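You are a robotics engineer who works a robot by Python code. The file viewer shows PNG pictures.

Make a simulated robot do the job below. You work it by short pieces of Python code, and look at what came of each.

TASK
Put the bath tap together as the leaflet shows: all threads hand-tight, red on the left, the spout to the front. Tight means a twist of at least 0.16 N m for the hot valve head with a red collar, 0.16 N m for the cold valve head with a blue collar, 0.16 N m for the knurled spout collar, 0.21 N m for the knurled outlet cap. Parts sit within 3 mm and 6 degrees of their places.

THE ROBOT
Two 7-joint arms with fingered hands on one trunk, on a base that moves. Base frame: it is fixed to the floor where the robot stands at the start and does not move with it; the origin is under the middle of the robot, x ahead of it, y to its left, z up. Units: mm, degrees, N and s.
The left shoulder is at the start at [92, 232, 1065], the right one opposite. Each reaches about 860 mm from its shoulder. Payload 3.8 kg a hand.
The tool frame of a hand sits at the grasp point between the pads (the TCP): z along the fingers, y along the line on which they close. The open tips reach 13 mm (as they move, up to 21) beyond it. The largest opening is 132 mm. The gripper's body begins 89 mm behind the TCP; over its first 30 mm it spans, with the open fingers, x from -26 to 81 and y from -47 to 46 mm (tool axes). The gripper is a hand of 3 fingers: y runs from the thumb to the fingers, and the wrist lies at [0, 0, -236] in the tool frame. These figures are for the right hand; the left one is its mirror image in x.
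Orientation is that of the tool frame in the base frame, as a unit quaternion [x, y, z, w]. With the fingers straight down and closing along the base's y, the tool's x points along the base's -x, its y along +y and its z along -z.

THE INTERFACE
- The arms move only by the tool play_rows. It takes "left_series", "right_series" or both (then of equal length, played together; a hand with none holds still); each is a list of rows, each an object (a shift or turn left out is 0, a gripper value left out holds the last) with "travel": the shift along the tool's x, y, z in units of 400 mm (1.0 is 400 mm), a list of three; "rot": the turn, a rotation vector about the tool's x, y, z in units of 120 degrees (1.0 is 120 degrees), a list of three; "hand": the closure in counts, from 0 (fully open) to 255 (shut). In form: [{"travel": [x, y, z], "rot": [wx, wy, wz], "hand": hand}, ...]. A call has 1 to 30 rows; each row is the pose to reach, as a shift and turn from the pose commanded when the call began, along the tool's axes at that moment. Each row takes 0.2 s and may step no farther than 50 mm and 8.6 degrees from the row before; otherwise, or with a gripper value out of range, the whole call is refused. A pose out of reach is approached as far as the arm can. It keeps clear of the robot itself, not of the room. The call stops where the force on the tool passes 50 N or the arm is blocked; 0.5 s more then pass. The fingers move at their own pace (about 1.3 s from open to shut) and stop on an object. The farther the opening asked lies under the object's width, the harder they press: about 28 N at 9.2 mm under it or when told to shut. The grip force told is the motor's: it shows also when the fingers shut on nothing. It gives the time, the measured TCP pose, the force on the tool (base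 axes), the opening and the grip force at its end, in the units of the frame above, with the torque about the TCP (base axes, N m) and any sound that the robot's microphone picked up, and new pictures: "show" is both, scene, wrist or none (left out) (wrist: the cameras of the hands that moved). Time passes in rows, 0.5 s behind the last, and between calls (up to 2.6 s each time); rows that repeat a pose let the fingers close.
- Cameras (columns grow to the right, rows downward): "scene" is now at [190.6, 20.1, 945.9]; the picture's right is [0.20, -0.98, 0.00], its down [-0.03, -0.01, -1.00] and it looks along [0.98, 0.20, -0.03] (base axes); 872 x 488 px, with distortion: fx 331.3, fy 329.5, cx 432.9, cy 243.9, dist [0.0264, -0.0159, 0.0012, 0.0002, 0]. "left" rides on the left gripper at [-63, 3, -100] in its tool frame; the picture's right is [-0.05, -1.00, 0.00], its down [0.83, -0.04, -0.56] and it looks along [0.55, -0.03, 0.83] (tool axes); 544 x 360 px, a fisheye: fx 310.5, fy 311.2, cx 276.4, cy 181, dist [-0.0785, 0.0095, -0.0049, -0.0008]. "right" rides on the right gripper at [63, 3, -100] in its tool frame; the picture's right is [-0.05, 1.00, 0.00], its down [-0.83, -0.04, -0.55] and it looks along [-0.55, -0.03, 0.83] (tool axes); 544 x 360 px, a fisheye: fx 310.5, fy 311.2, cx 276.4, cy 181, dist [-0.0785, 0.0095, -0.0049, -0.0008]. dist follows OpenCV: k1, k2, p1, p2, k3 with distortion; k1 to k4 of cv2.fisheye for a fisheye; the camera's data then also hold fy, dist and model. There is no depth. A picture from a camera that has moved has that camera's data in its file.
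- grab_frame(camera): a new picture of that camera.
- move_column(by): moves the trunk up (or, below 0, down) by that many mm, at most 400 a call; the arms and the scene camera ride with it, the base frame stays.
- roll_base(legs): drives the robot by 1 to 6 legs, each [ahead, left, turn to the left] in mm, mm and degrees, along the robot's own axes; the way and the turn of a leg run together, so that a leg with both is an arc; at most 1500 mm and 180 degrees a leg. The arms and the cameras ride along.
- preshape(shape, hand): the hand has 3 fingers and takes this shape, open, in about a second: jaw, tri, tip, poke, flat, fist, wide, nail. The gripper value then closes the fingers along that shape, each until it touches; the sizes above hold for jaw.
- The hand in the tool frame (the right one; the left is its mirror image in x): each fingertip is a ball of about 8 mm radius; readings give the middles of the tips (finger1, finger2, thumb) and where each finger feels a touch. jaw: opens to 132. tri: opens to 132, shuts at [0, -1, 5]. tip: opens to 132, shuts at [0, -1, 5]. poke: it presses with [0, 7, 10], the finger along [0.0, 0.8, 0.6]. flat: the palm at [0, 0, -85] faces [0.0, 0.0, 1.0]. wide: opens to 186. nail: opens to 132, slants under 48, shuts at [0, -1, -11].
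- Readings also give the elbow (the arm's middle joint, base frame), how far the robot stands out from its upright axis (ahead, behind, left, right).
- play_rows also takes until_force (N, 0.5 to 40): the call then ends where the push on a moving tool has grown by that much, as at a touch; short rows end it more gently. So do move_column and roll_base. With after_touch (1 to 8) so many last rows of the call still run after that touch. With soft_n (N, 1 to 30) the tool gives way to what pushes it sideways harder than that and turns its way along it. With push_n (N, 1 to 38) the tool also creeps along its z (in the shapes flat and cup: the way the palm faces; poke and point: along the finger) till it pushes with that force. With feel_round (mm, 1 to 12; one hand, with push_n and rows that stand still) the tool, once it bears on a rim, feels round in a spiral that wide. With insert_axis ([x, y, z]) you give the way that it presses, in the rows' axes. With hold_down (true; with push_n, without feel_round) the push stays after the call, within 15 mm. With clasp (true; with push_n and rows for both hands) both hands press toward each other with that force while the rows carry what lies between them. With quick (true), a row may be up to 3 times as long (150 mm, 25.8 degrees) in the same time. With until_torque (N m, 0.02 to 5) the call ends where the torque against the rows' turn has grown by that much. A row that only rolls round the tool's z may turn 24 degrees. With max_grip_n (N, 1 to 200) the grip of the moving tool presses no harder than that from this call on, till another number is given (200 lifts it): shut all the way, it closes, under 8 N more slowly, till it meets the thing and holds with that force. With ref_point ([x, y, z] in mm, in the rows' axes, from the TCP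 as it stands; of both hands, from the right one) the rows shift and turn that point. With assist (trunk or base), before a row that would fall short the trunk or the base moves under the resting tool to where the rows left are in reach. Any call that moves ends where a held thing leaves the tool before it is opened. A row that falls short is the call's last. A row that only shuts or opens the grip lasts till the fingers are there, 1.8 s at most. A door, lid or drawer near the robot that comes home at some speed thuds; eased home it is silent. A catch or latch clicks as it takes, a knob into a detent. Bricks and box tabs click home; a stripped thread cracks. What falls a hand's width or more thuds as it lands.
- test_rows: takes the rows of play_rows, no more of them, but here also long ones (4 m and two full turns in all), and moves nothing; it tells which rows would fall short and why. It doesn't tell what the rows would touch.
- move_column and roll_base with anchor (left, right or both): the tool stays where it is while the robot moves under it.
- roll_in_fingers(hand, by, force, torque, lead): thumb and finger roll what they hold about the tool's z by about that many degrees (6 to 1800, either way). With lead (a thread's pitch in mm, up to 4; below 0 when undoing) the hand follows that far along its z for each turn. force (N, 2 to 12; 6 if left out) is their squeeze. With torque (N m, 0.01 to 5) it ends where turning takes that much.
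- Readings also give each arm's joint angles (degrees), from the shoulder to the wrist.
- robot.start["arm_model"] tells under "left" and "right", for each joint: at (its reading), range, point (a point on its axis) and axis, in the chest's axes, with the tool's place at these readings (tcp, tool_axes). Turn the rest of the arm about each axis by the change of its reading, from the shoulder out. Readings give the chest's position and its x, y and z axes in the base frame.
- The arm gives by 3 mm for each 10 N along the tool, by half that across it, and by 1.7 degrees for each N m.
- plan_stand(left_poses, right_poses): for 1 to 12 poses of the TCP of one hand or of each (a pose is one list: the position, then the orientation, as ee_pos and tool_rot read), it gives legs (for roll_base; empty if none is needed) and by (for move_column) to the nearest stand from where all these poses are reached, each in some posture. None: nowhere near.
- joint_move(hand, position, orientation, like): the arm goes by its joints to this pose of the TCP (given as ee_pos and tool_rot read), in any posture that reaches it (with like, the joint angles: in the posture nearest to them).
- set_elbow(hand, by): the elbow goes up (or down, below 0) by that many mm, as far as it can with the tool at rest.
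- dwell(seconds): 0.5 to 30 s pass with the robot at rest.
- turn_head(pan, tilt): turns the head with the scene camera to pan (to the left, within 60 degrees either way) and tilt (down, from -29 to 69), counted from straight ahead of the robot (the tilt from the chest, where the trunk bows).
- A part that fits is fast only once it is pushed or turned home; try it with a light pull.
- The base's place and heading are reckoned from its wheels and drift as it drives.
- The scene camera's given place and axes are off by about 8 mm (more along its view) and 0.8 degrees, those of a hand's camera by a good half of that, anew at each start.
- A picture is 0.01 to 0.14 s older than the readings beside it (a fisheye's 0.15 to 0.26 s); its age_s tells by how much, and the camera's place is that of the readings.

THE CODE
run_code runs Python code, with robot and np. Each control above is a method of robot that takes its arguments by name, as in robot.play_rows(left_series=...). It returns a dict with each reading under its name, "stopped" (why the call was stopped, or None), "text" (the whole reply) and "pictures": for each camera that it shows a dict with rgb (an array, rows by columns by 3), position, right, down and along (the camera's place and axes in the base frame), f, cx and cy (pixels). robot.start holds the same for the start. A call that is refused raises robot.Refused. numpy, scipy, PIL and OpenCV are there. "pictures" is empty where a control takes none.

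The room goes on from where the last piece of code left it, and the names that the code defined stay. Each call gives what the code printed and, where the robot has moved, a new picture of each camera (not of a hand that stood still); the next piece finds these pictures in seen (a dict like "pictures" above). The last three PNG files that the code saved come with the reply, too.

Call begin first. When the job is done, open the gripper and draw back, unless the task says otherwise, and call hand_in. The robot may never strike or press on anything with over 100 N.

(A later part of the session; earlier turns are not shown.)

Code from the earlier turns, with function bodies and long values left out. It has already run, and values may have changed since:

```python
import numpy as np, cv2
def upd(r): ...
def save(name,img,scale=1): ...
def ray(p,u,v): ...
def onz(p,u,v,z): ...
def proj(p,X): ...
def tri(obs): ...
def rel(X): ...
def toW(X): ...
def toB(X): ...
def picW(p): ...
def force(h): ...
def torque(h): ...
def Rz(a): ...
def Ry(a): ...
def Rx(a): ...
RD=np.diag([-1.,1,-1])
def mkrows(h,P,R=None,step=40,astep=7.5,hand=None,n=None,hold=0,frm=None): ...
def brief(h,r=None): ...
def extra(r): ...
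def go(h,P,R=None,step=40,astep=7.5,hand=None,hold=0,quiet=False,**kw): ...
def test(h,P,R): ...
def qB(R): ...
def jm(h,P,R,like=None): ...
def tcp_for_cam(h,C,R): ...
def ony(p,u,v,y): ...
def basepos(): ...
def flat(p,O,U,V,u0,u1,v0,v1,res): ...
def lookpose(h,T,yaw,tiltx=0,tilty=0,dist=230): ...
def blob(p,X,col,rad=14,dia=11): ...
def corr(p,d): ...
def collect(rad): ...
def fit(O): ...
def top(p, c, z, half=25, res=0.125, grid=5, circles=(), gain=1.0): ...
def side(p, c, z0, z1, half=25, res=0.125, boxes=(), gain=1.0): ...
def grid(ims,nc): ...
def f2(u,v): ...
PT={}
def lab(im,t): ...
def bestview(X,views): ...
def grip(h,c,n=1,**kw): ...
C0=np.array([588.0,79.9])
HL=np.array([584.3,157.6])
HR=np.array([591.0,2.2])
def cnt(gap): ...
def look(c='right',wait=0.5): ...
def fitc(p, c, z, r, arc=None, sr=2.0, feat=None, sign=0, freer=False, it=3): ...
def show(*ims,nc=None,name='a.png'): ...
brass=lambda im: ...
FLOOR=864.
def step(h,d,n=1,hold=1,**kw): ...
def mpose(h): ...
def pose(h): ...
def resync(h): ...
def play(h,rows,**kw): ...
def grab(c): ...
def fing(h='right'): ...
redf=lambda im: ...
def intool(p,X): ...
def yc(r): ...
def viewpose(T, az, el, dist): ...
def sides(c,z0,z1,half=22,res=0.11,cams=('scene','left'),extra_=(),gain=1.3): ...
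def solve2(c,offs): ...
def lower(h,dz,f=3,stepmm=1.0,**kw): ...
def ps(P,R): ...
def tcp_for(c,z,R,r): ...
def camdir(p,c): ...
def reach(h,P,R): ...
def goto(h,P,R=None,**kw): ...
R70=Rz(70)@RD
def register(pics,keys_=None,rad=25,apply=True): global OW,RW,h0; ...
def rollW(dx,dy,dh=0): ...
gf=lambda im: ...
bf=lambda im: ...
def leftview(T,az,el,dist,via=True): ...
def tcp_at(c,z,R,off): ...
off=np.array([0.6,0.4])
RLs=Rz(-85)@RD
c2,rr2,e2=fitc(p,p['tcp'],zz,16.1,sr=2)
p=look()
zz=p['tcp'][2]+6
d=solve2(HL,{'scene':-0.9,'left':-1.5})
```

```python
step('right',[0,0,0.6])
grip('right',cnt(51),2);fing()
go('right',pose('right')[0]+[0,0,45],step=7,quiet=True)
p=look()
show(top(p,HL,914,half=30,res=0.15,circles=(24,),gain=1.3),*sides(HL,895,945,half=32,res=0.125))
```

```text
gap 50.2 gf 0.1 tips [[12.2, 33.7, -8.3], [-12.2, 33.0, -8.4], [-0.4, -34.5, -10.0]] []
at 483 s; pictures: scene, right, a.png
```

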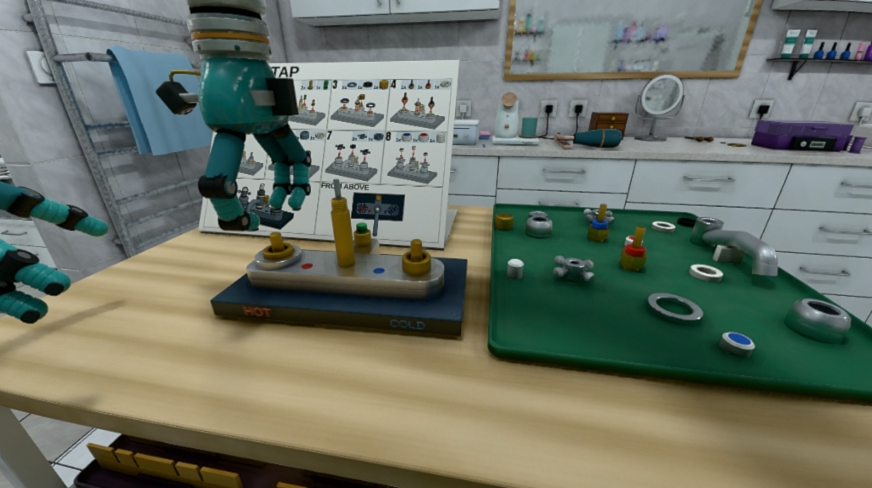

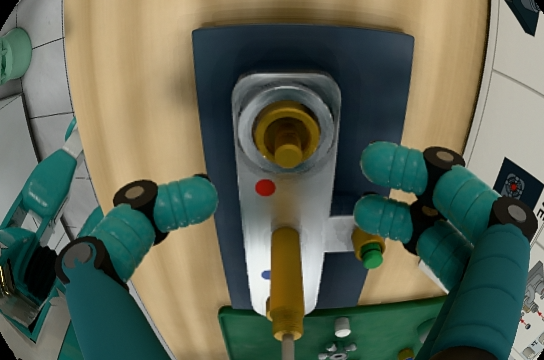

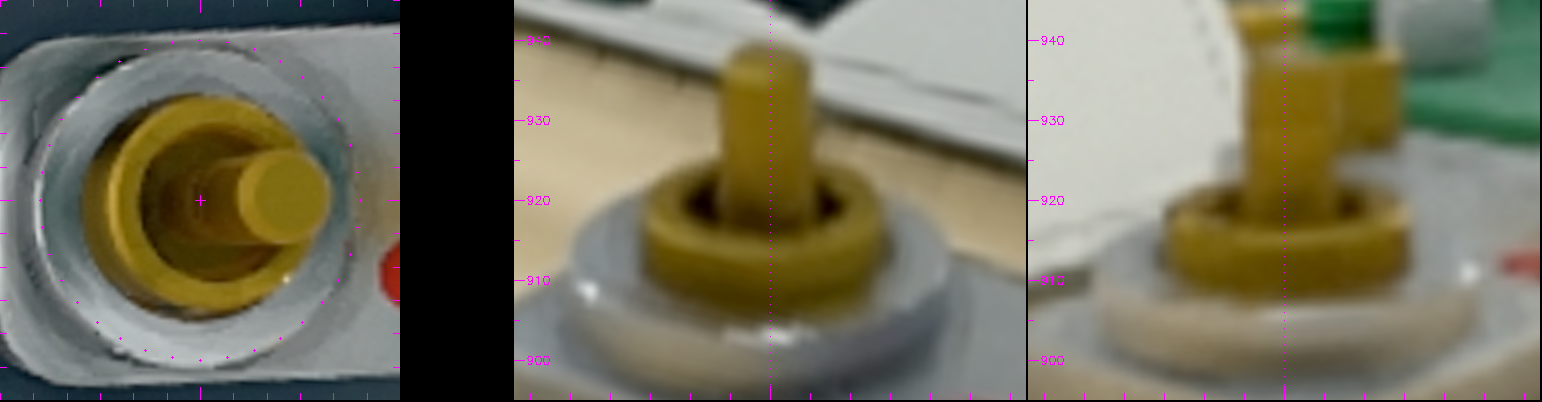

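```python
def nailpick(X,R,rout,rin,ztop,gap,feat=redf,sign=1,zf=FLOOR,gripn=5,push=3,sr=4):
    grip('right',cnt(gap),1)
    goto('right',tcp_for(X,zf+21,R,rout),R,step=15)
    p=look()
    c,rr,e=fitc(p,X,ztop,rin,feat=feat,sign=sign,sr=sr)
    c,rr,e=fitc(p,c,ztop,rin,feat=feat,sign=sign,sr=2);print('found',c,e)
    im=top(p,c,ztop,half=40,res=0.2,circles=(rout,rin),gain=1.4)
    if e>0.3 or np.linalg.norm(c-X[:2])>6:
        show(im);raise Exception('not where expected')
    goto('right',tcp_for(c,zf+10,R,rout),R,step=6)
    r=lower('right',14,f=3,stepmm=0.7)
    r=play('right',[{}]*5,push_n=push);fing()
    r=grip('right',255,3,max_grip_n=gripn,push_n=push);brief('right',r);fing()
    return im
goto('right',[584,157,1040],None,step=20)
goto('right',[600,-120,1040],Rz(0)@RD,step=30)
X=np.array([620.5,-268.])
goto('right',tcp_for(X,980,R70,24),R70,step=25)
leftview([HR[0],HR[1],920],128,16,290)
im=nailpick(X,R70,24,16.2,870.5,50)
r=go('right',pose('right')[0]+[0,0,12],step=4,hold=1);fing()
p=grab('right');zz=p['tcp'][2]+9
c2,rr2,e2=fitc(p,p['tcp'],zz,16.1,feat=redf,sign=1,sr=3);print(c2,rr2,e2,intool(p,np.r_[c2,zz]))
show(im,top(p,c2,zz,half=40,res=0.2,circles=(24,16.2),gain=1.3))
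```

```text
found [ 618.63 -265.21] 0.11675949592745741
lower: from 874.3 to 865.2 (aim 860.3) F [-0.21 -0.57  1.9 ] T [-0.    0.01 -0.02] gap 50.2 | stopped in row 18 (right hand): the force on the tool changed by as much as was asked; the commanded pose now lies on the row's line, as far along as the tool got
  gap 50.1 gf 0.0 tips [[12.3, 32.5, -9.2], [-12.2, 33.0, -8.7], [-0.1, -34.4, -10.4]] ['right_touch: [[11.4, 29.5, -0.6], [-11.9, 29.7, -1.2], -]']
right p [ 620.1  -265.54  862.4 ] z [ 0.01 -0.   -1.  ] y [-0.94  0.34 -0.01] F [ 0.16 -0.32  1.9 ] T [0.   0.   0.02] gap 40.7 gf 5.6 stop None
  gap 40.7 gf 5.6 tips [[11.3, 28.9, -11.4], [-12.6, 27.6, -10.5], [0.0, -29.4, -12.8]] ['right_touch: [[8.6, 23.5, -8.8], [-10.0, 23.5, -9.6], [-2.0, -21.5, -9.8]]']
right p [ 619.74 -265.33  872.9 ] z [ 0.01 -0.   -1.  ] y [-0.94  0.34 -0.01] F [ 1.12 -0.06 -0.5 ] T [0.02 0.02 0.  ] gap 40.3 gf 4.8 stop None
  >> right_touch: [[7.5, 22.5, -9.8], [-8.3, 23.4, -10.0], [-1.3, -22.2, -8.4]] | right joints allow a turn about the tool's z of: [240.0, -90.0] | stops so far: 1
  gap 40.3 gf 4.8 tips [[11.3, 28.9, -11.4], [-12.6, 27.6, -10.5], [0.2, -29.4, -10.0]] ['right_touch: [[7.5, 22.5, -9.8], [-8.3, 23.4, -10.0], [-1.3, -22.2, -8.4]]']
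[ 618.23 -265.35] 16.1 0.09887688439882993 [ 0.8   0.79 -9.  ]
at 515 s; pictures: scene, right, left, a.png
```

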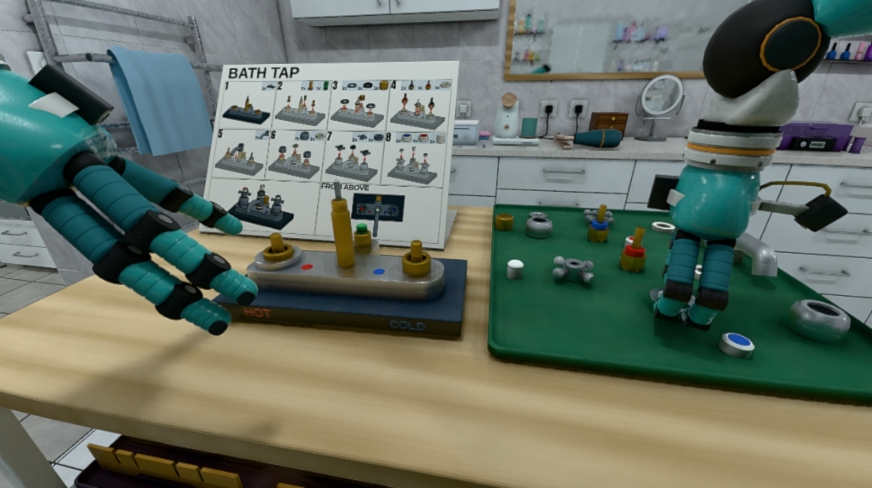

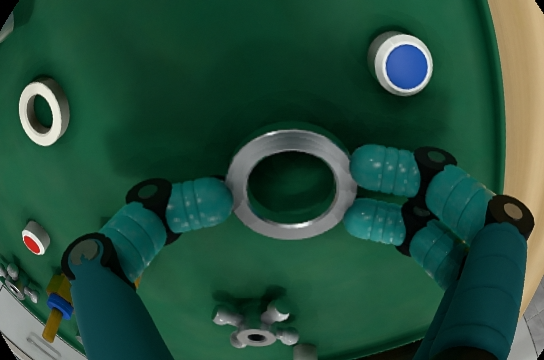

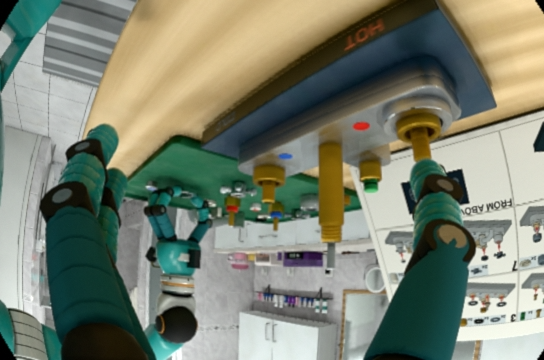

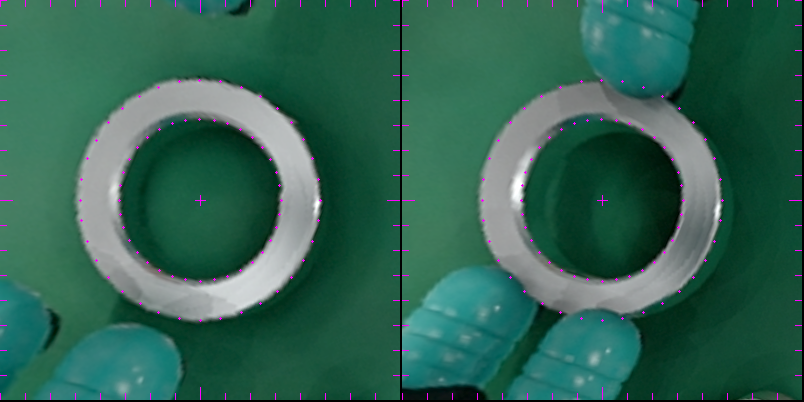

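```python
off=np.array([0.8,0.6])
go('right',pose('right')[0]+[0,0,78],R70,step=12,quiet=True)
r=go('right',tcp_at(HR,950,R70,off),R70,step=22,quiet=True);fing()
assert not r['stopped']
r=go('right',tcp_at(HR,929,R70,off),R70,step=6,quiet=True);fing();brief('right')
p=look()
zz=p['tcp'][2]+8.5
show(top(p,HR,zz,half=30,res=0.15,circles=(16.1,24),gain=1.3),*sides(HR,900,950,half=30,res=0.125))
```

```text
gap 40.3 gf 5.0 tips [[11.3, 28.9, -11.4], [-11.4, 28.9, -10.4], [0.1, -27.7, -11.8]] ['right_touch: [[7.6, 23.4, -9.9], [-8.3, 22.4, -10.2], [-0.3, -22.6, -9.1]]']
  gap 40.3 gf 5.4 tips [[11.3, 28.9, -11.4], [-11.4, 28.9, -10.4], [0.1, -27.7, -11.8]] ['right_touch: [[8.2, 23.2, -10.4], [-8.2, 22.3, -10.0], [-1.2, -22.1, -8.4]]']
right p [592.56  -0.09 927.5 ] z [-0.  0. -1.] y [-0.94  0.35  0.  ] F [-0.36 -0.83  0.7 ] T [0.   0.01 0.01] gap 40.3 gf 5.4 stop None
at 522 s; pictures: scene, right, a.png
```

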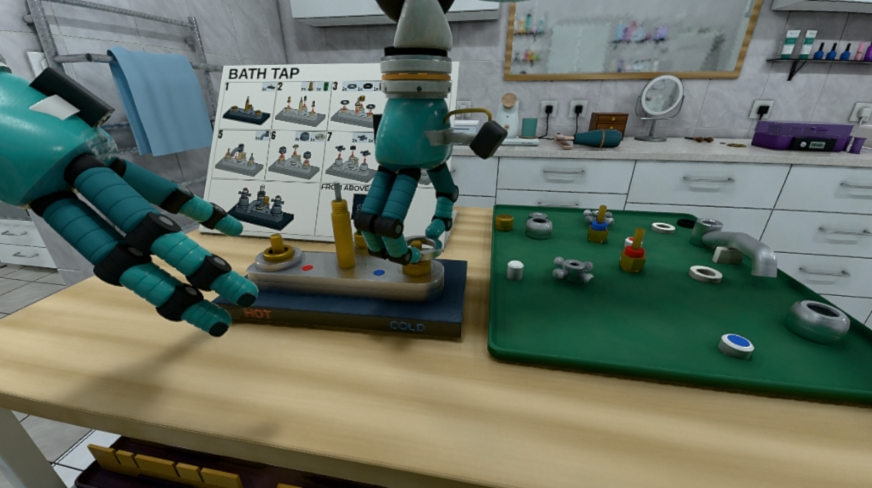

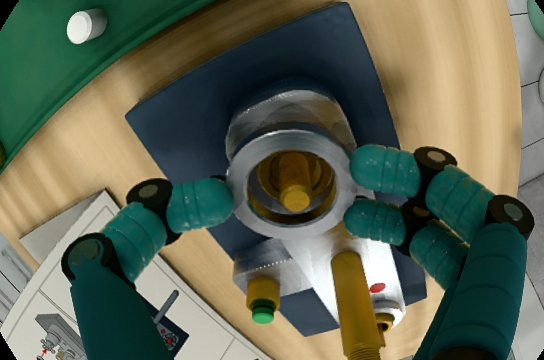

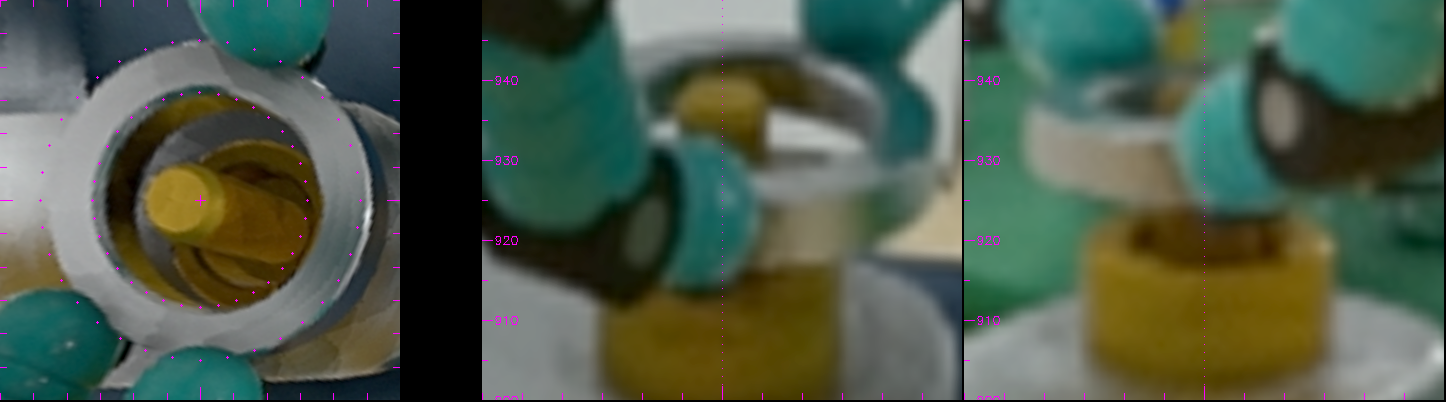

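```python
d=solve2(HR,{'scene':2.9,'left':0.75});print(d)
step('right',[-d[0],-d[1],-3])
ims=sides(HR,900,945,half=30,res=0.15)
r=lower('right',19,f=2.0,stepmm=0.8);fing()
show(*ims,*sides(HR,895,940,half=30,res=0.15))
```

```text
[ 1.21 -2.69]
lower: from 925.0 to 913.5 (aim 906.0) F [ 0.07 -0.27 -0.2 ] T [ 0.02 -0.01 -0.02] gap 39.7 | stopped in row 18 (right hand): the force on the tool changed by as much as was asked; the commanded pose now lies on the row's line, as far along as the tool got
  gap 39.7 gf 4.5 tips [[12.1, 27.6, -10.1], [-11.4, 28.9, -10.4], [0.1, -27.7, -11.8]] ['right_touch: [[6.6, 23.8, -4.1], [-8.6, 23.3, -9.7], [-5.5, -21.8, -4.3]]']
at 528 s; pictures: scene, right, a.png
```

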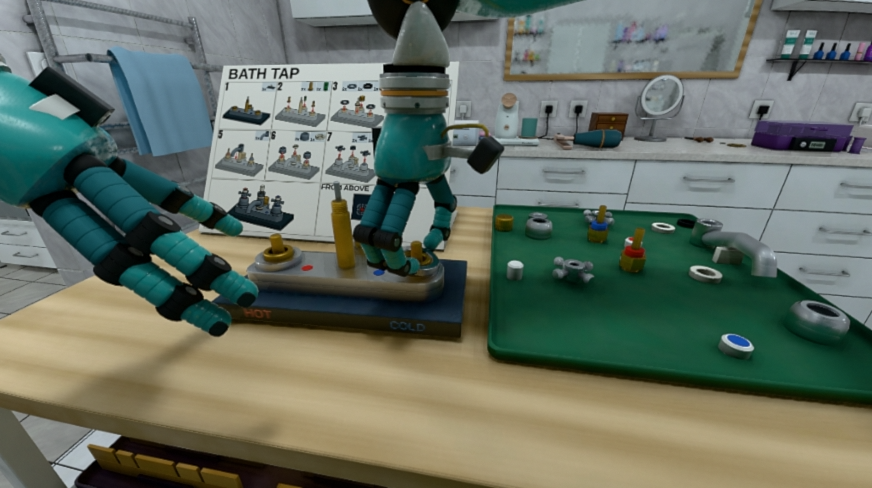

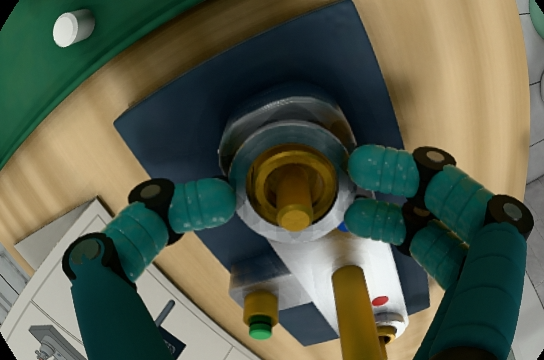

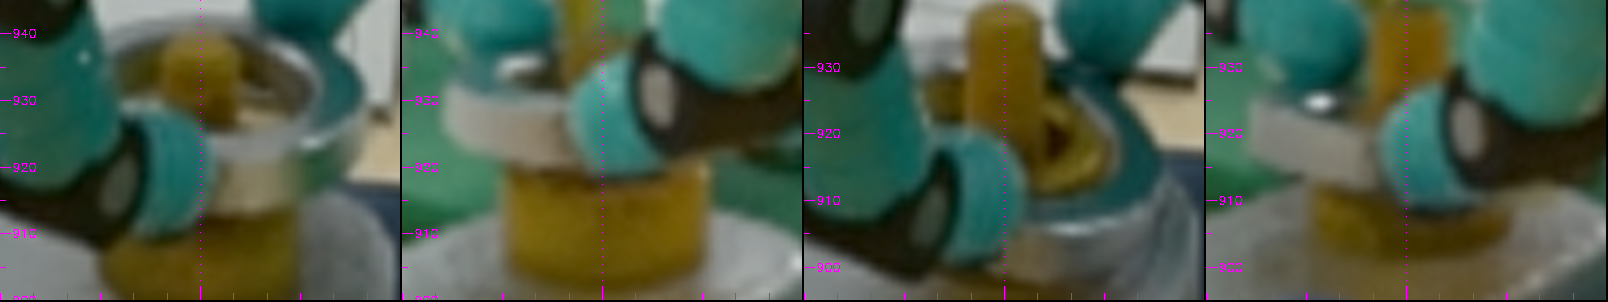

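```python
step('right',[0.2,0.7,0])
r=lower('right',5,f=2.0,stepmm=0.5);fing()
grip('right',cnt(49),2);fing()
go('right',pose('right')[0]+[0,0,40],step=7,quiet=True)
p=look()
show(top(p,HR,914,half=30,res=0.15,circles=(24,),gain=1.3),*sides(HR,895,945,half=32,res=0.125))
```

```text
lower: from 914.6 to 909.4 (aim 909.6) F [-0.11  0.41  0.  ] T [0. 0. 0.] gap 40.2 | stopped in row 11 (right hand): the force on the tool changed by as much as was asked; the commanded pose now lies on the row's line, as far along as the tool got
  gap 40.2 gf 5.4 tips [[12.1, 29.7, -10.8], [-11.8, 28.0, -11.1], [0.1, -26.4, -12.0]] ['right_touch: [[7.3, 25.6, -2.6], [-6.4, 24.0, -3.9], [-3.9, -20.5, -3.9]]']
  gap 49.6 gf 0.1 tips [[12.0, 32.1, -9.8], [-12.0, 33.9, -10.2], [0.4, -32.6, -10.8]] []
at 537 s; pictures: scene, right, a.png
```

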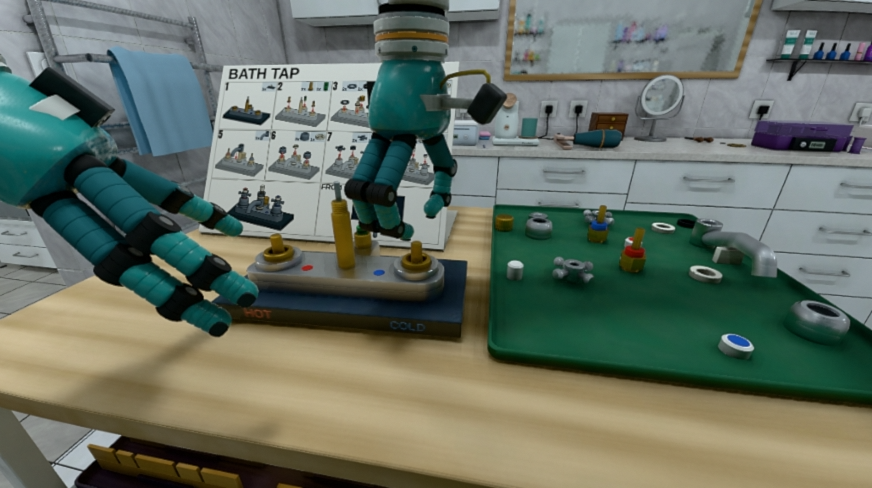

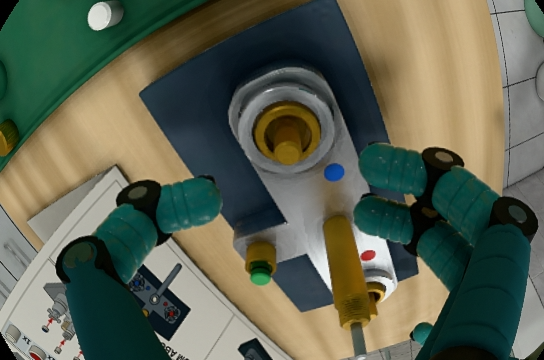

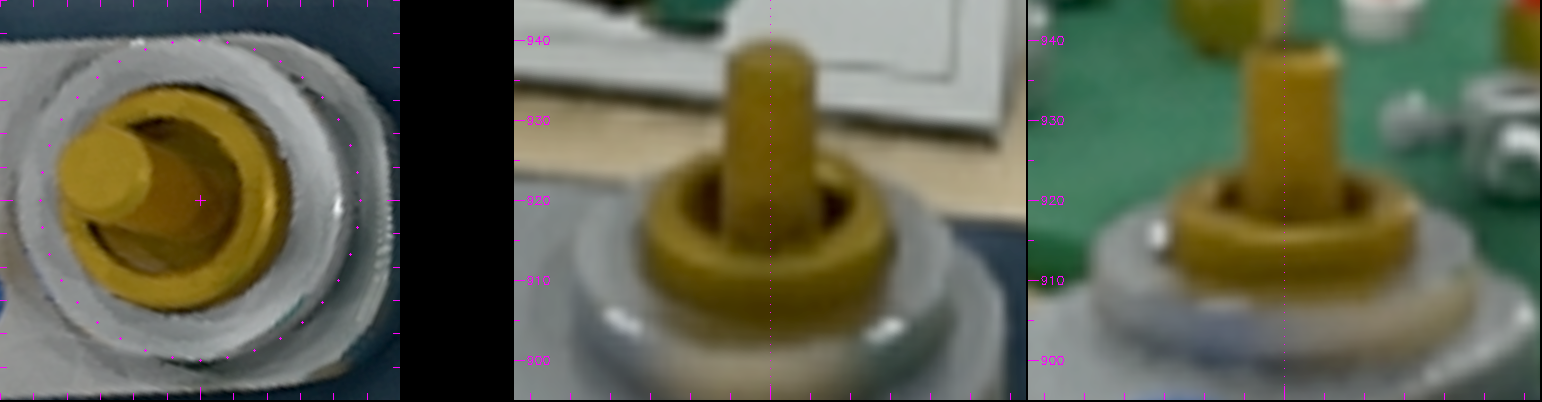

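```python
goto('right',[591,0,1020],None,step=20)
goto('right',[720,-260,1020],RD,step=30)
upd(robot.preshape(shape='tip',hand='right'));grip('right',cnt(36))
X=PT['oring'][:2]
goto('right',tcp_for(X,960,RD,14),RD,step=25)
goto('right',tcp_for(X,925,RD,14),RD,step=10)
p=look()
gch=lambda im:im[...,1]
c,rr,e=fitc(p,X,869,14,feat=gch,sign=1,sr=4,freer=True,arc=(0,110));print(c,rr,e)
show(top(p,c,869,half=100,res=0.3,grid=10,circles=(14,),gain=1.5),top(p,c,869,half=22,res=0.07,circles=(rr,10),gain=2.2))
```

```text
[ 904.15 -408.44] 15.221876564981343 0.10155207206680938
at 553 s; pictures: scene, right, a.png
```

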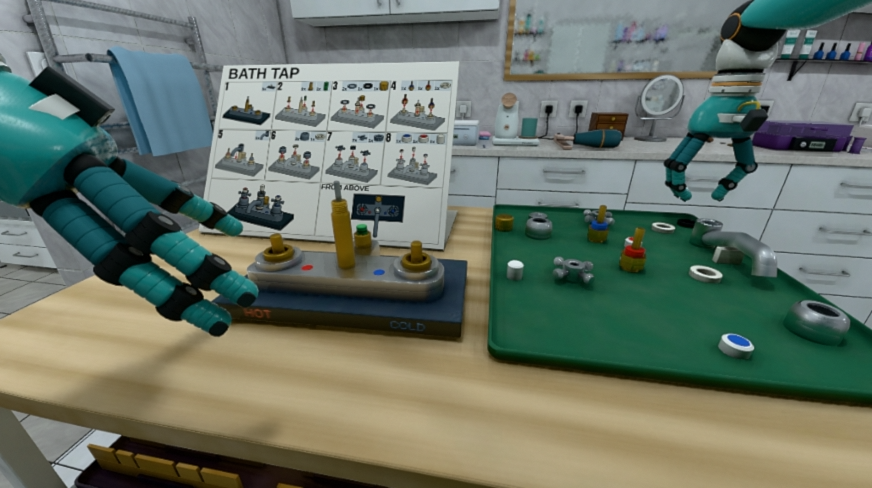

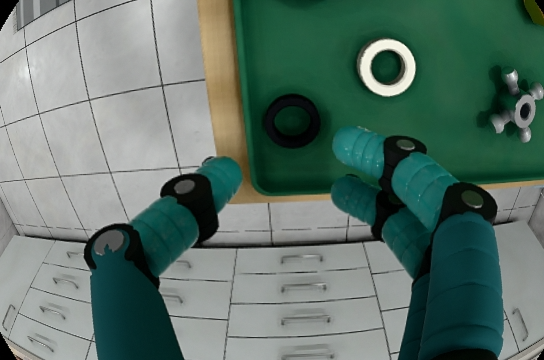

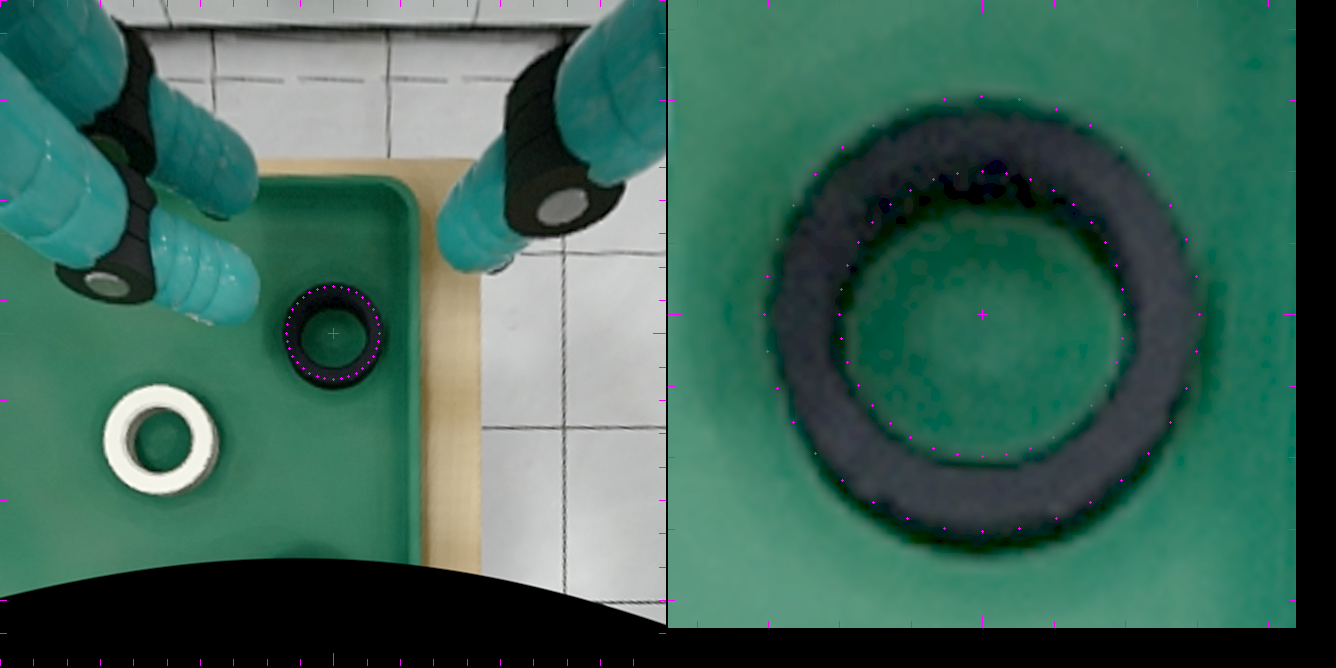

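```python
X=np.array([903.8,-408.5])
RO=Rz(-75)@RD@Rx(-2)
print(reach('right',tcp_for(X,877,RO,15),RO))
def tcp3(c,zc,R,r,dz=4.7):
    # TCP that puts the pinch's middle (tool z = dz) at c, height zc
    return np.array([c[0],c[1],zc])-R@np.array([0,yc(r),dz])
grip('right',cnt(33))
goto('right',tcp3(X,935,RO,15),RO,step=15)
goto('right',tcp3(X,893,RO,15),RO,step=8)
p=look()
c,rr,e=fitc(p,X,868.5,15.1,feat=gch,sign=1,sr=3,arc=(camdir(p,X)+180,110));print(c,rr,e)
assert e<0.3 and np.linalg.norm(c-X)<4
goto('right',tcp3(c,880,RO,15),RO,step=5)
r=lower('right',10,f=3,stepmm=0.6);fing()
r=play('right',[{}]*5,push_n=3);fing()
p=grab('right')
c,rr,e=fitc(p,c,868.5,10,feat=gch,sign=-1,sr=2,arc=(camdir(p,X),100));print(c,rr,e,intool(p,np.r_[c,868.5]))
show(top(p,c,868.5,half=50,res=0.2,circles=(10,15),gain=1.6))
```

```text
(True, 'every row is in reach')
[ 903.51 -411.43] 15.1 0.15257128616896554
lower: from 884.6 to 882.7 (aim 874.6) F [-0.02  0.36  0.2 ] T [ 0.02  0.01 -0.01] gap 32.6 | stopped in row 13 (right hand): the force on the tool changed by as much as was asked; the commanded pose now lies on the row's line, as far along as the tool got
  gap 32.6 gf 0.0 tips [[11.3, 24.1, 4.7], [-11.9, 23.6, 4.8], [-0.2, -26.4, 5.1]] []
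  gap 32.6 gf 0.1 tips [[11.3, 24.1, 4.7], [-11.9, 23.6, 4.8], [-0.2, -26.4, 5.1]] ['right_touch: [-, -, [-1.8, -29.4, 14.8]]']
[ 903.18 -409.09] 10 0.09622385953648102 [ 1.35 -0.34 11.8 ]
at 567 s; pictures: scene, right, a.png
```

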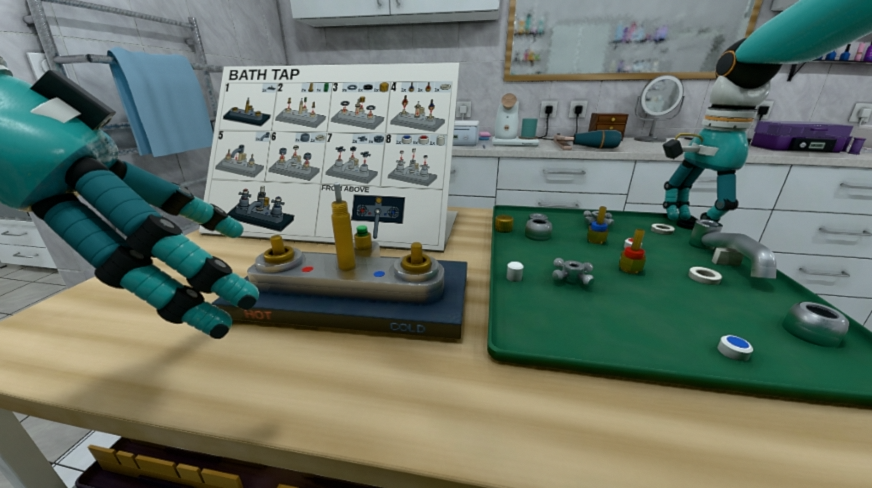

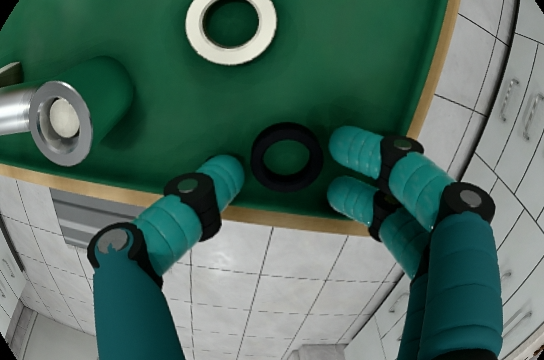

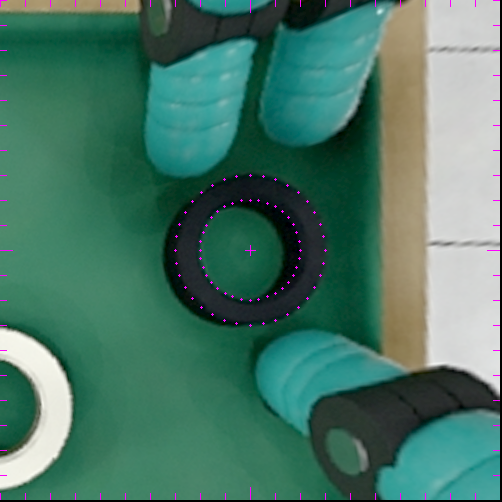

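```python
r=play('right',[{'travel':[1.0/400,-1.2/400,0],'rot':[0.8/120,0,0]}]*5,push_n=4);fing();brief('right')
r=grip('right',255,3,max_grip_n=4,push_n=4);brief('right',r);fing()
r=go('right',pose('right')[0]+[0,0,9],step=3,hold=3);fing()
p=look()
zz=p['tcp'][2]-10
show(top(p,p['tcp'],zz,half=40,res=0.2,circles=(10,15),gain=1.6))
```

```text
gap 33.3 gf 0.1 tips [[11.3, 24.1, 4.7], [-11.9, 23.6, 4.8], [-0.4, -25.1, 3.7]] ['right_touch: [-, -, [-1.6, -28.4, 14.0]]']
right p [ 900.96 -411.19  879.8 ] z [ 0.02  0.01 -1.  ] y [0.97 0.26 0.02] F [-0.94  0.77  4.8 ] T [-0.05  0.15  0.  ] gap 33.3 gf 0.1 stop None
right p [ 900.75 -410.96  879.7 ] z [ 0.02  0.01 -1.  ] y [0.97 0.26 0.02] F [-0.14 -0.84  3.6 ] T [-0.05  0.05 -0.02] gap 24.3 gf 4.5 stop None
  gap 24.3 gf 4.5 tips [[11.9, 19.9, 5.3], [-11.8, 19.7, 5.3], [0.2, -19.7, 3.6]] ['right_touch: [[10.3, 14.6, 6.8], [-7.8, 14.2, 7.1], [0.3, -18.4, 10.2]]']
right p [ 900.16 -410.85  887.25] z [ 0.02  0.01 -1.  ] y [0.97 0.26 0.03] F [-0.36 -0.02  0.1 ] T [-0.02 -0.05  0.  ] gap 24.0 gf 4.0 stop None
  >> left_mean force: [-0.13, -0.1, 0.22] | right_mean force: [0.14, -0.04, -0.06] | right_touch: [[9.8, 14.0, 7.1], [-8.8, 14.3, 6.6], [0.8, -12.6, 7.2]] | right joints allow a turn about the tool's z of: [180.0, -170.0] | stops so far: 1
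  gap 24.0 gf 4.0 tips [[11.9, 19.9, 5.3], [-11.8, 19.7, 5.3], [0.2, -19.7, 3.6]] ['right_touch: [[9.8, 14.0, 7.1], [-8.8, 14.3, 6.6], [0.8, -12.6, 7.2]]']
at 572 s; pictures: scene, right, a.png
```

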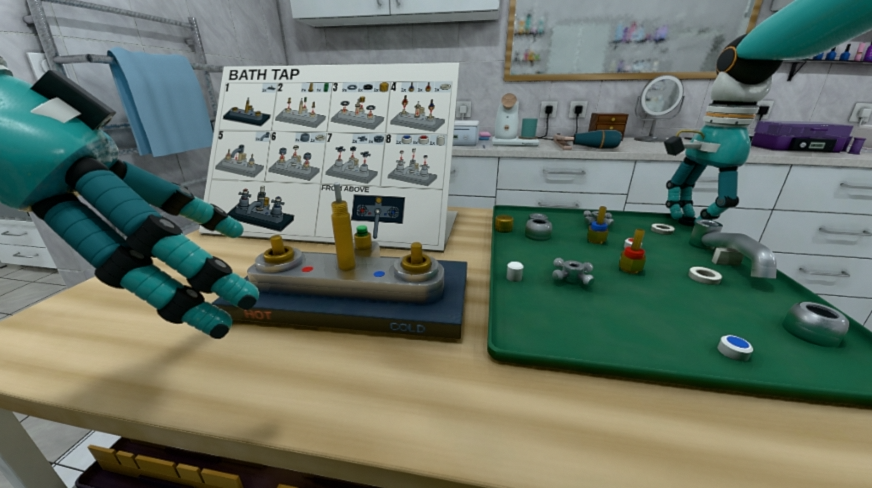

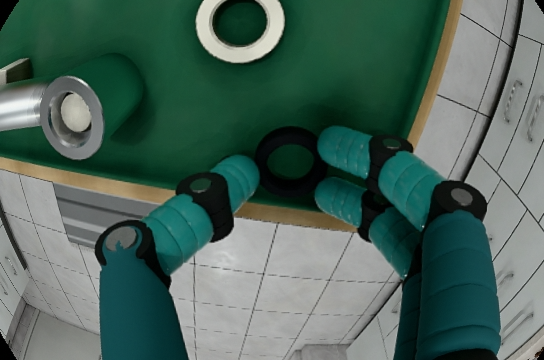

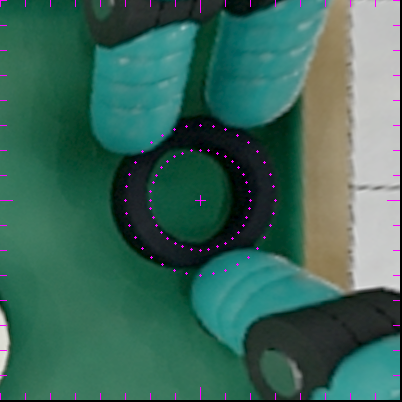

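```python
p0=p
go('right',pose('right')[0]+[10,25,6],step=15,quiet=True);fing()
upd(robot.dwell(seconds=10));fing()
p=look()
def crop(p,u0=235,u1=345,v0=110,v1=210,k=4,g=1.8): 
    im=cv2.resize(p['rgb'][v0:v1,u0:u1],None,fx=k,fy=k,interpolation=cv2.INTER_CUBIC);return (255*(im/255.)**(1/g)).astype(np.uint8)
show(crop(p0),crop(p))
```

```text
gap 24.0 gf 4.0 tips [[11.9, 19.9, 5.3], [-11.8, 19.7, 5.3], [0.2, -19.7, 3.6]] ['right_touch: [[11.0, 13.8, 7.2], [-8.3, 14.4, 7.1], [1.3, -12.9, 7.1]]']
  gap 24.0 gf 3.9 tips [[11.9, 19.9, 5.3], [-11.8, 19.7, 5.3], [0.2, -19.7, 3.6]] ['right_touch: [[9.3, 13.6, 6.5], [-7.9, 13.2, 7.3], [0.5, -13.5, 6.9]]']
at 583 s; pictures: scene, right, a.png
```

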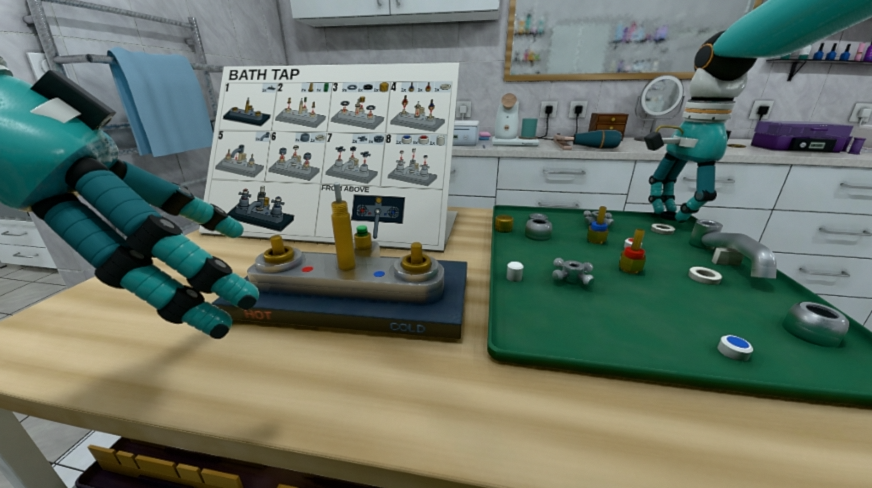

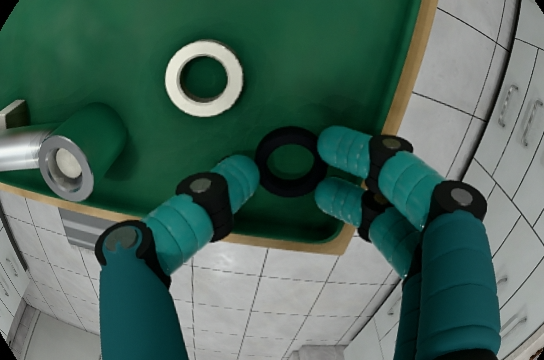

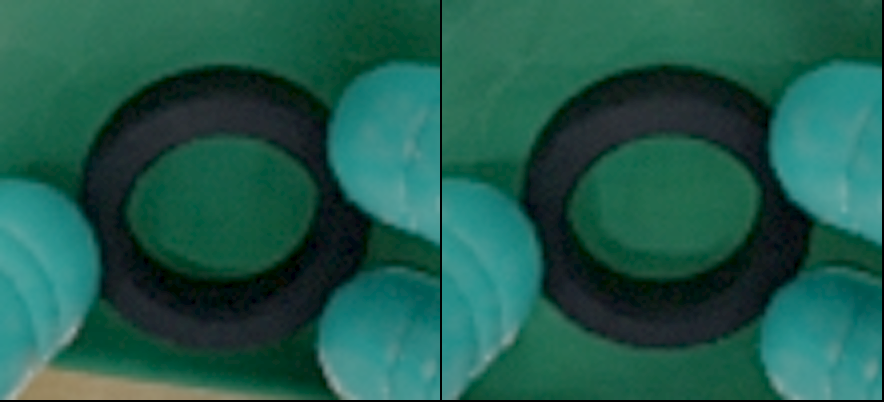

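```python
RO2=Rz(18)@RD@Rx(-1.3)
leftview([C0[0],C0[1],965],128,10,290)
goto('right',pose('right')[0]+[-10,10,75],None,step=10)
goto('right',[700,-150,1035],Rz(-20)@RD@Rx(-1.3),step=20);fing()
goto('right',tcp3(C0,1030,RO2,15),RO2,step=15);fing()
goto('right',tcp3(C0,1011,RO2,15),RO2,step=6)
p=look()
zz=p['tcp'][2]-8
show(top(p,C0,zz,half=25,res=0.125,circles=(10,15),gain=1.6),*sides(C0,965,1025,half=25,res=0.125,gain=1.5))
```

```text
gap 23.9 gf 3.8 tips [[11.9, 19.9, 5.3], [-11.8, 19.7, 5.3], [0.2, -19.7, 3.6]] ['right_touch: [[10.2, 14.8, 7.9], [-7.7, 13.8, 7.2], [0.9, -13.4, 7.2]]']
  gap 23.8 gf 3.8 tips [[11.9, 19.9, 5.3], [-11.8, 19.7, 5.3], [0.2, -19.7, 3.6]] ['right_touch: [[9.9, 13.2, 8.3], [-7.2, 14.0, 6.6], [1.5, -13.1, 7.0]]']
at 607 s; pictures: scene, right, left, a.png
```

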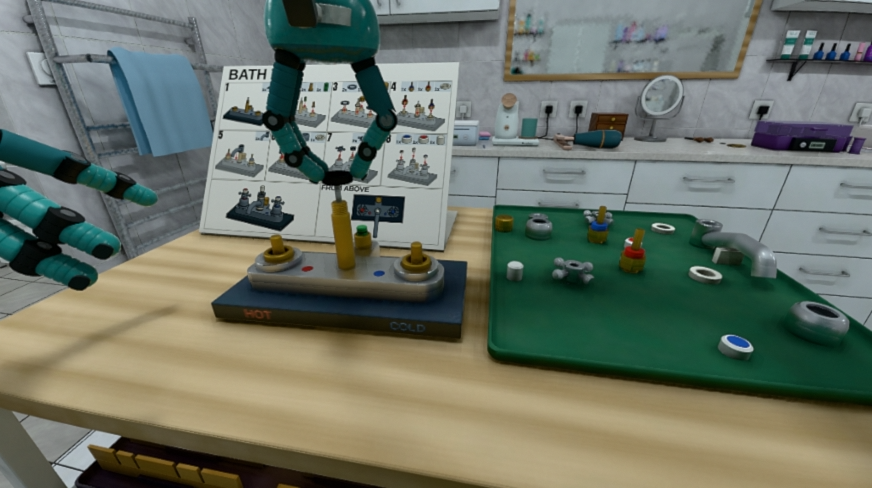

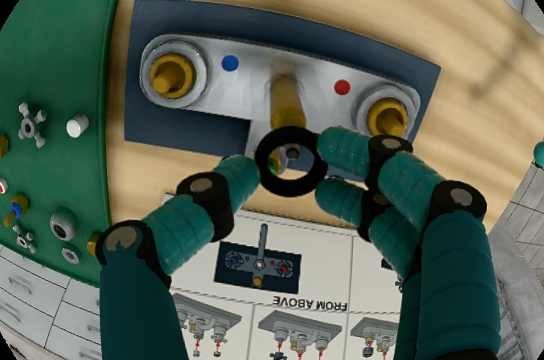

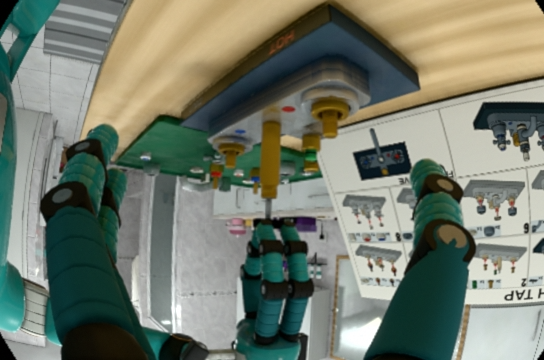

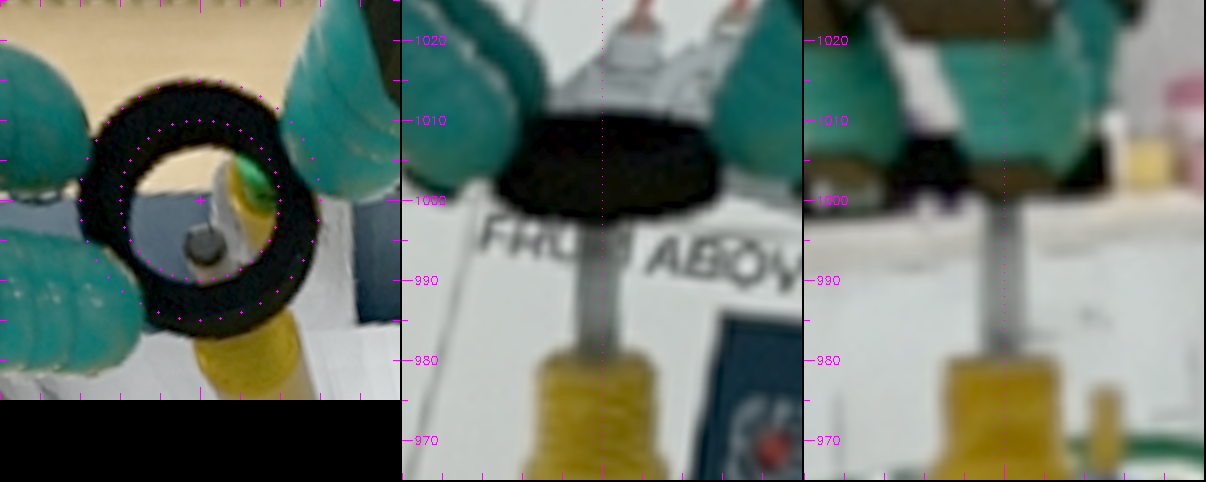

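```python
step('right',[-1.8,0.8,-19],n=5);brief('right')
p=look()
zz=p['tcp'][2]-8
show(top(p,C0,zz,half=20,res=0.1,circles=(10,15),gain=1.6),*sides(C0,960,1000,half=20,res=0.1,gain=1.5))
```

```text
right p [586.89  79.56 997.05] z [-0.01  0.02 -1.  ] y [-0.31  0.95  0.02] F [-0.61 -0.46 -0.2 ] T [-0.01 -0.02 -0.04] gap 23.8 gf 4.0 stop None
at 609 s; pictures: scene, right, a.png
```

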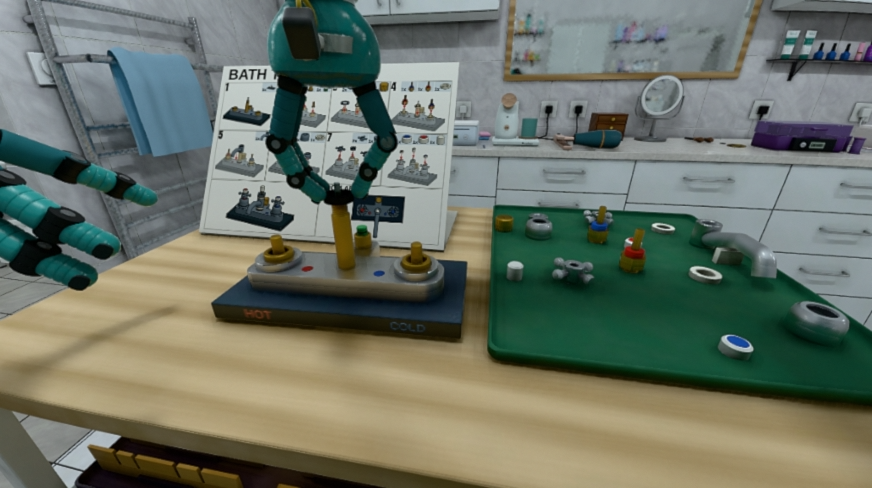

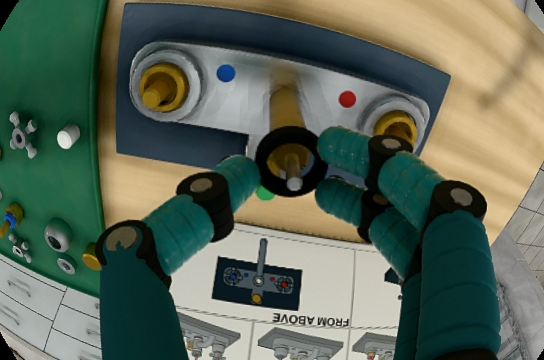

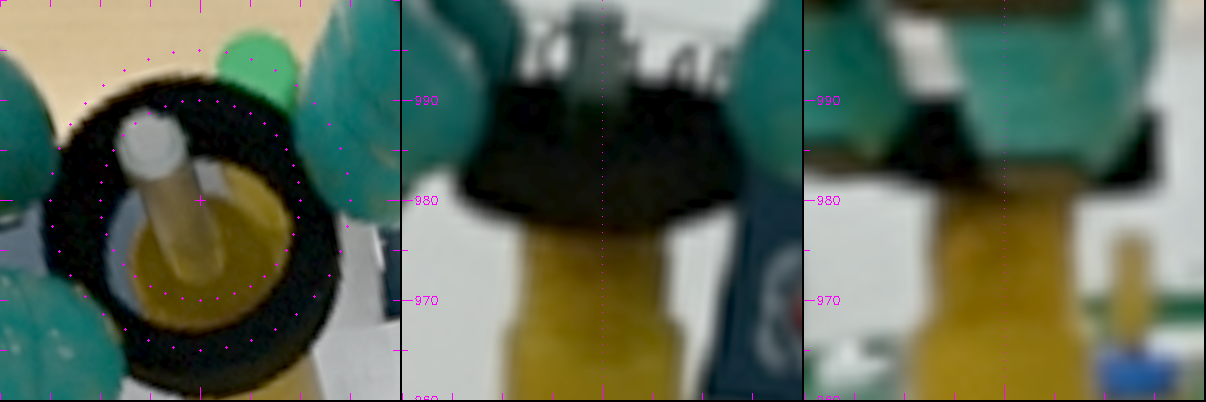

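```python
step('right',[1.0,1.15,0])
r=lower('right',22,f=2.0,stepmm=0.8);fing()
ims=sides(C0,945,985,half=20,res=0.1,gain=1.5)
p=grab('right')
show(*ims,crop(p))
```

```text
lower: from 996.6 to 979.7 (aim 974.6) F [ 0.36 -1.59  1.1 ] T [ 0.02  0.02 -0.01] gap 22.2 | stopped in row 24 (right hand): the held thing left the tool; the commanded pose is now the measured one
  gap 22.2 gf 4.1 tips [[12.3, 15.7, 3.6], [-12.2, 17.1, 4.3], [-0.2, -18.1, 2.6]] ['right_touch: [[7.2, 14.7, 12.8], -, [1.0, -11.0, 6.4]]']
at 615 s; pictures: scene, right, a.png
```

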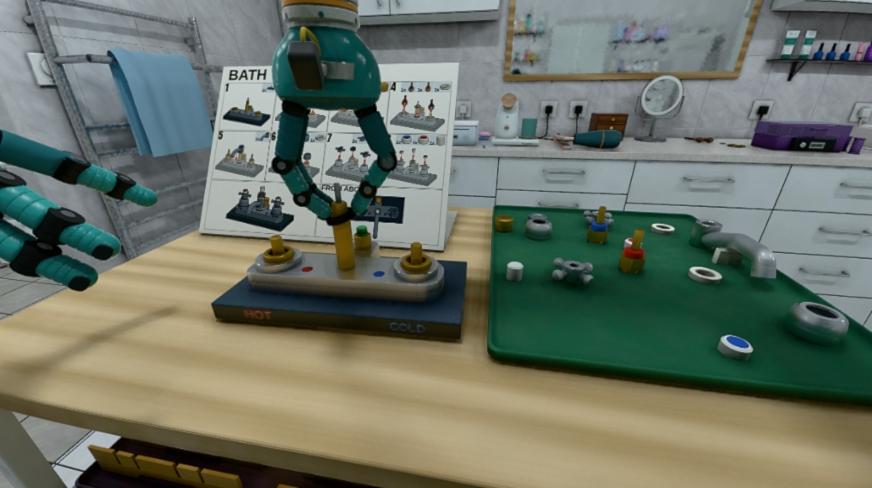

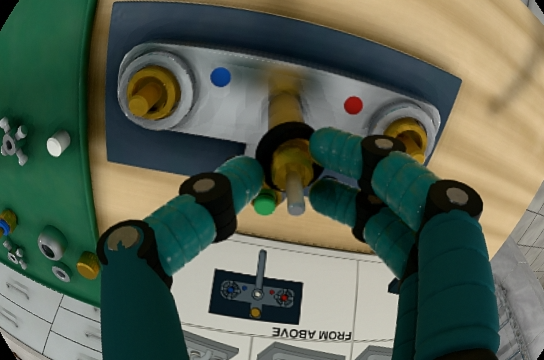

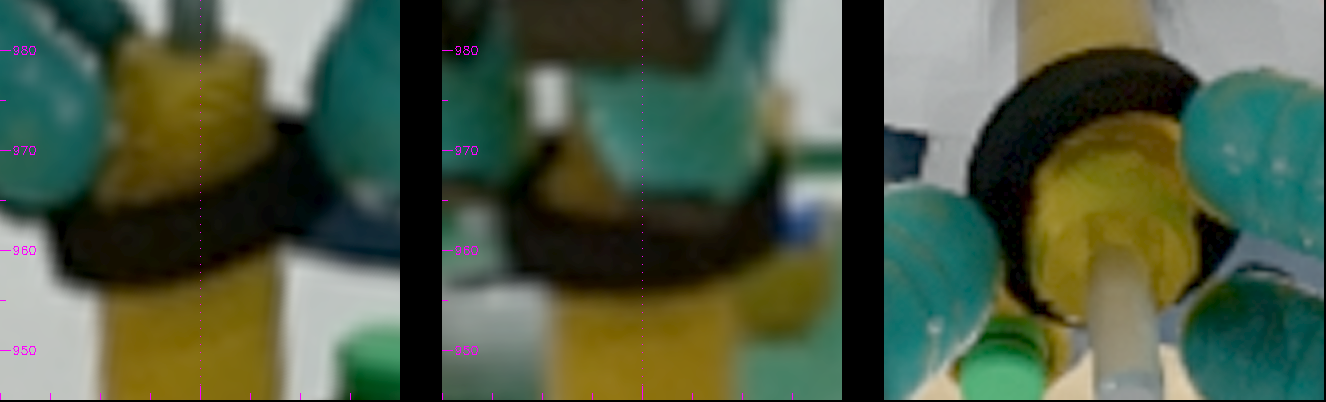

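```python
r=grip('right',cnt(32),3);extra(r);fing()
ims=sides(C0,900,985,half=22,res=0.15,gain=1.5)
show(*ims)
```

```text
>> left_mean force: [0.06, -0.12, 0.14] | right_mean force: [-0.4, 0.26, 0.29] | right joints allow a turn about the tool's z of: [180.0, -160.0] | stops so far: 1
  gap 32.2 gf 0.1 tips [[11.7, 23.9, 4.7], [-11.5, 23.9, 5.5], [-0.7, -26.1, 4.3]] []
at 618 s; pictures: scene, right, a.png
```

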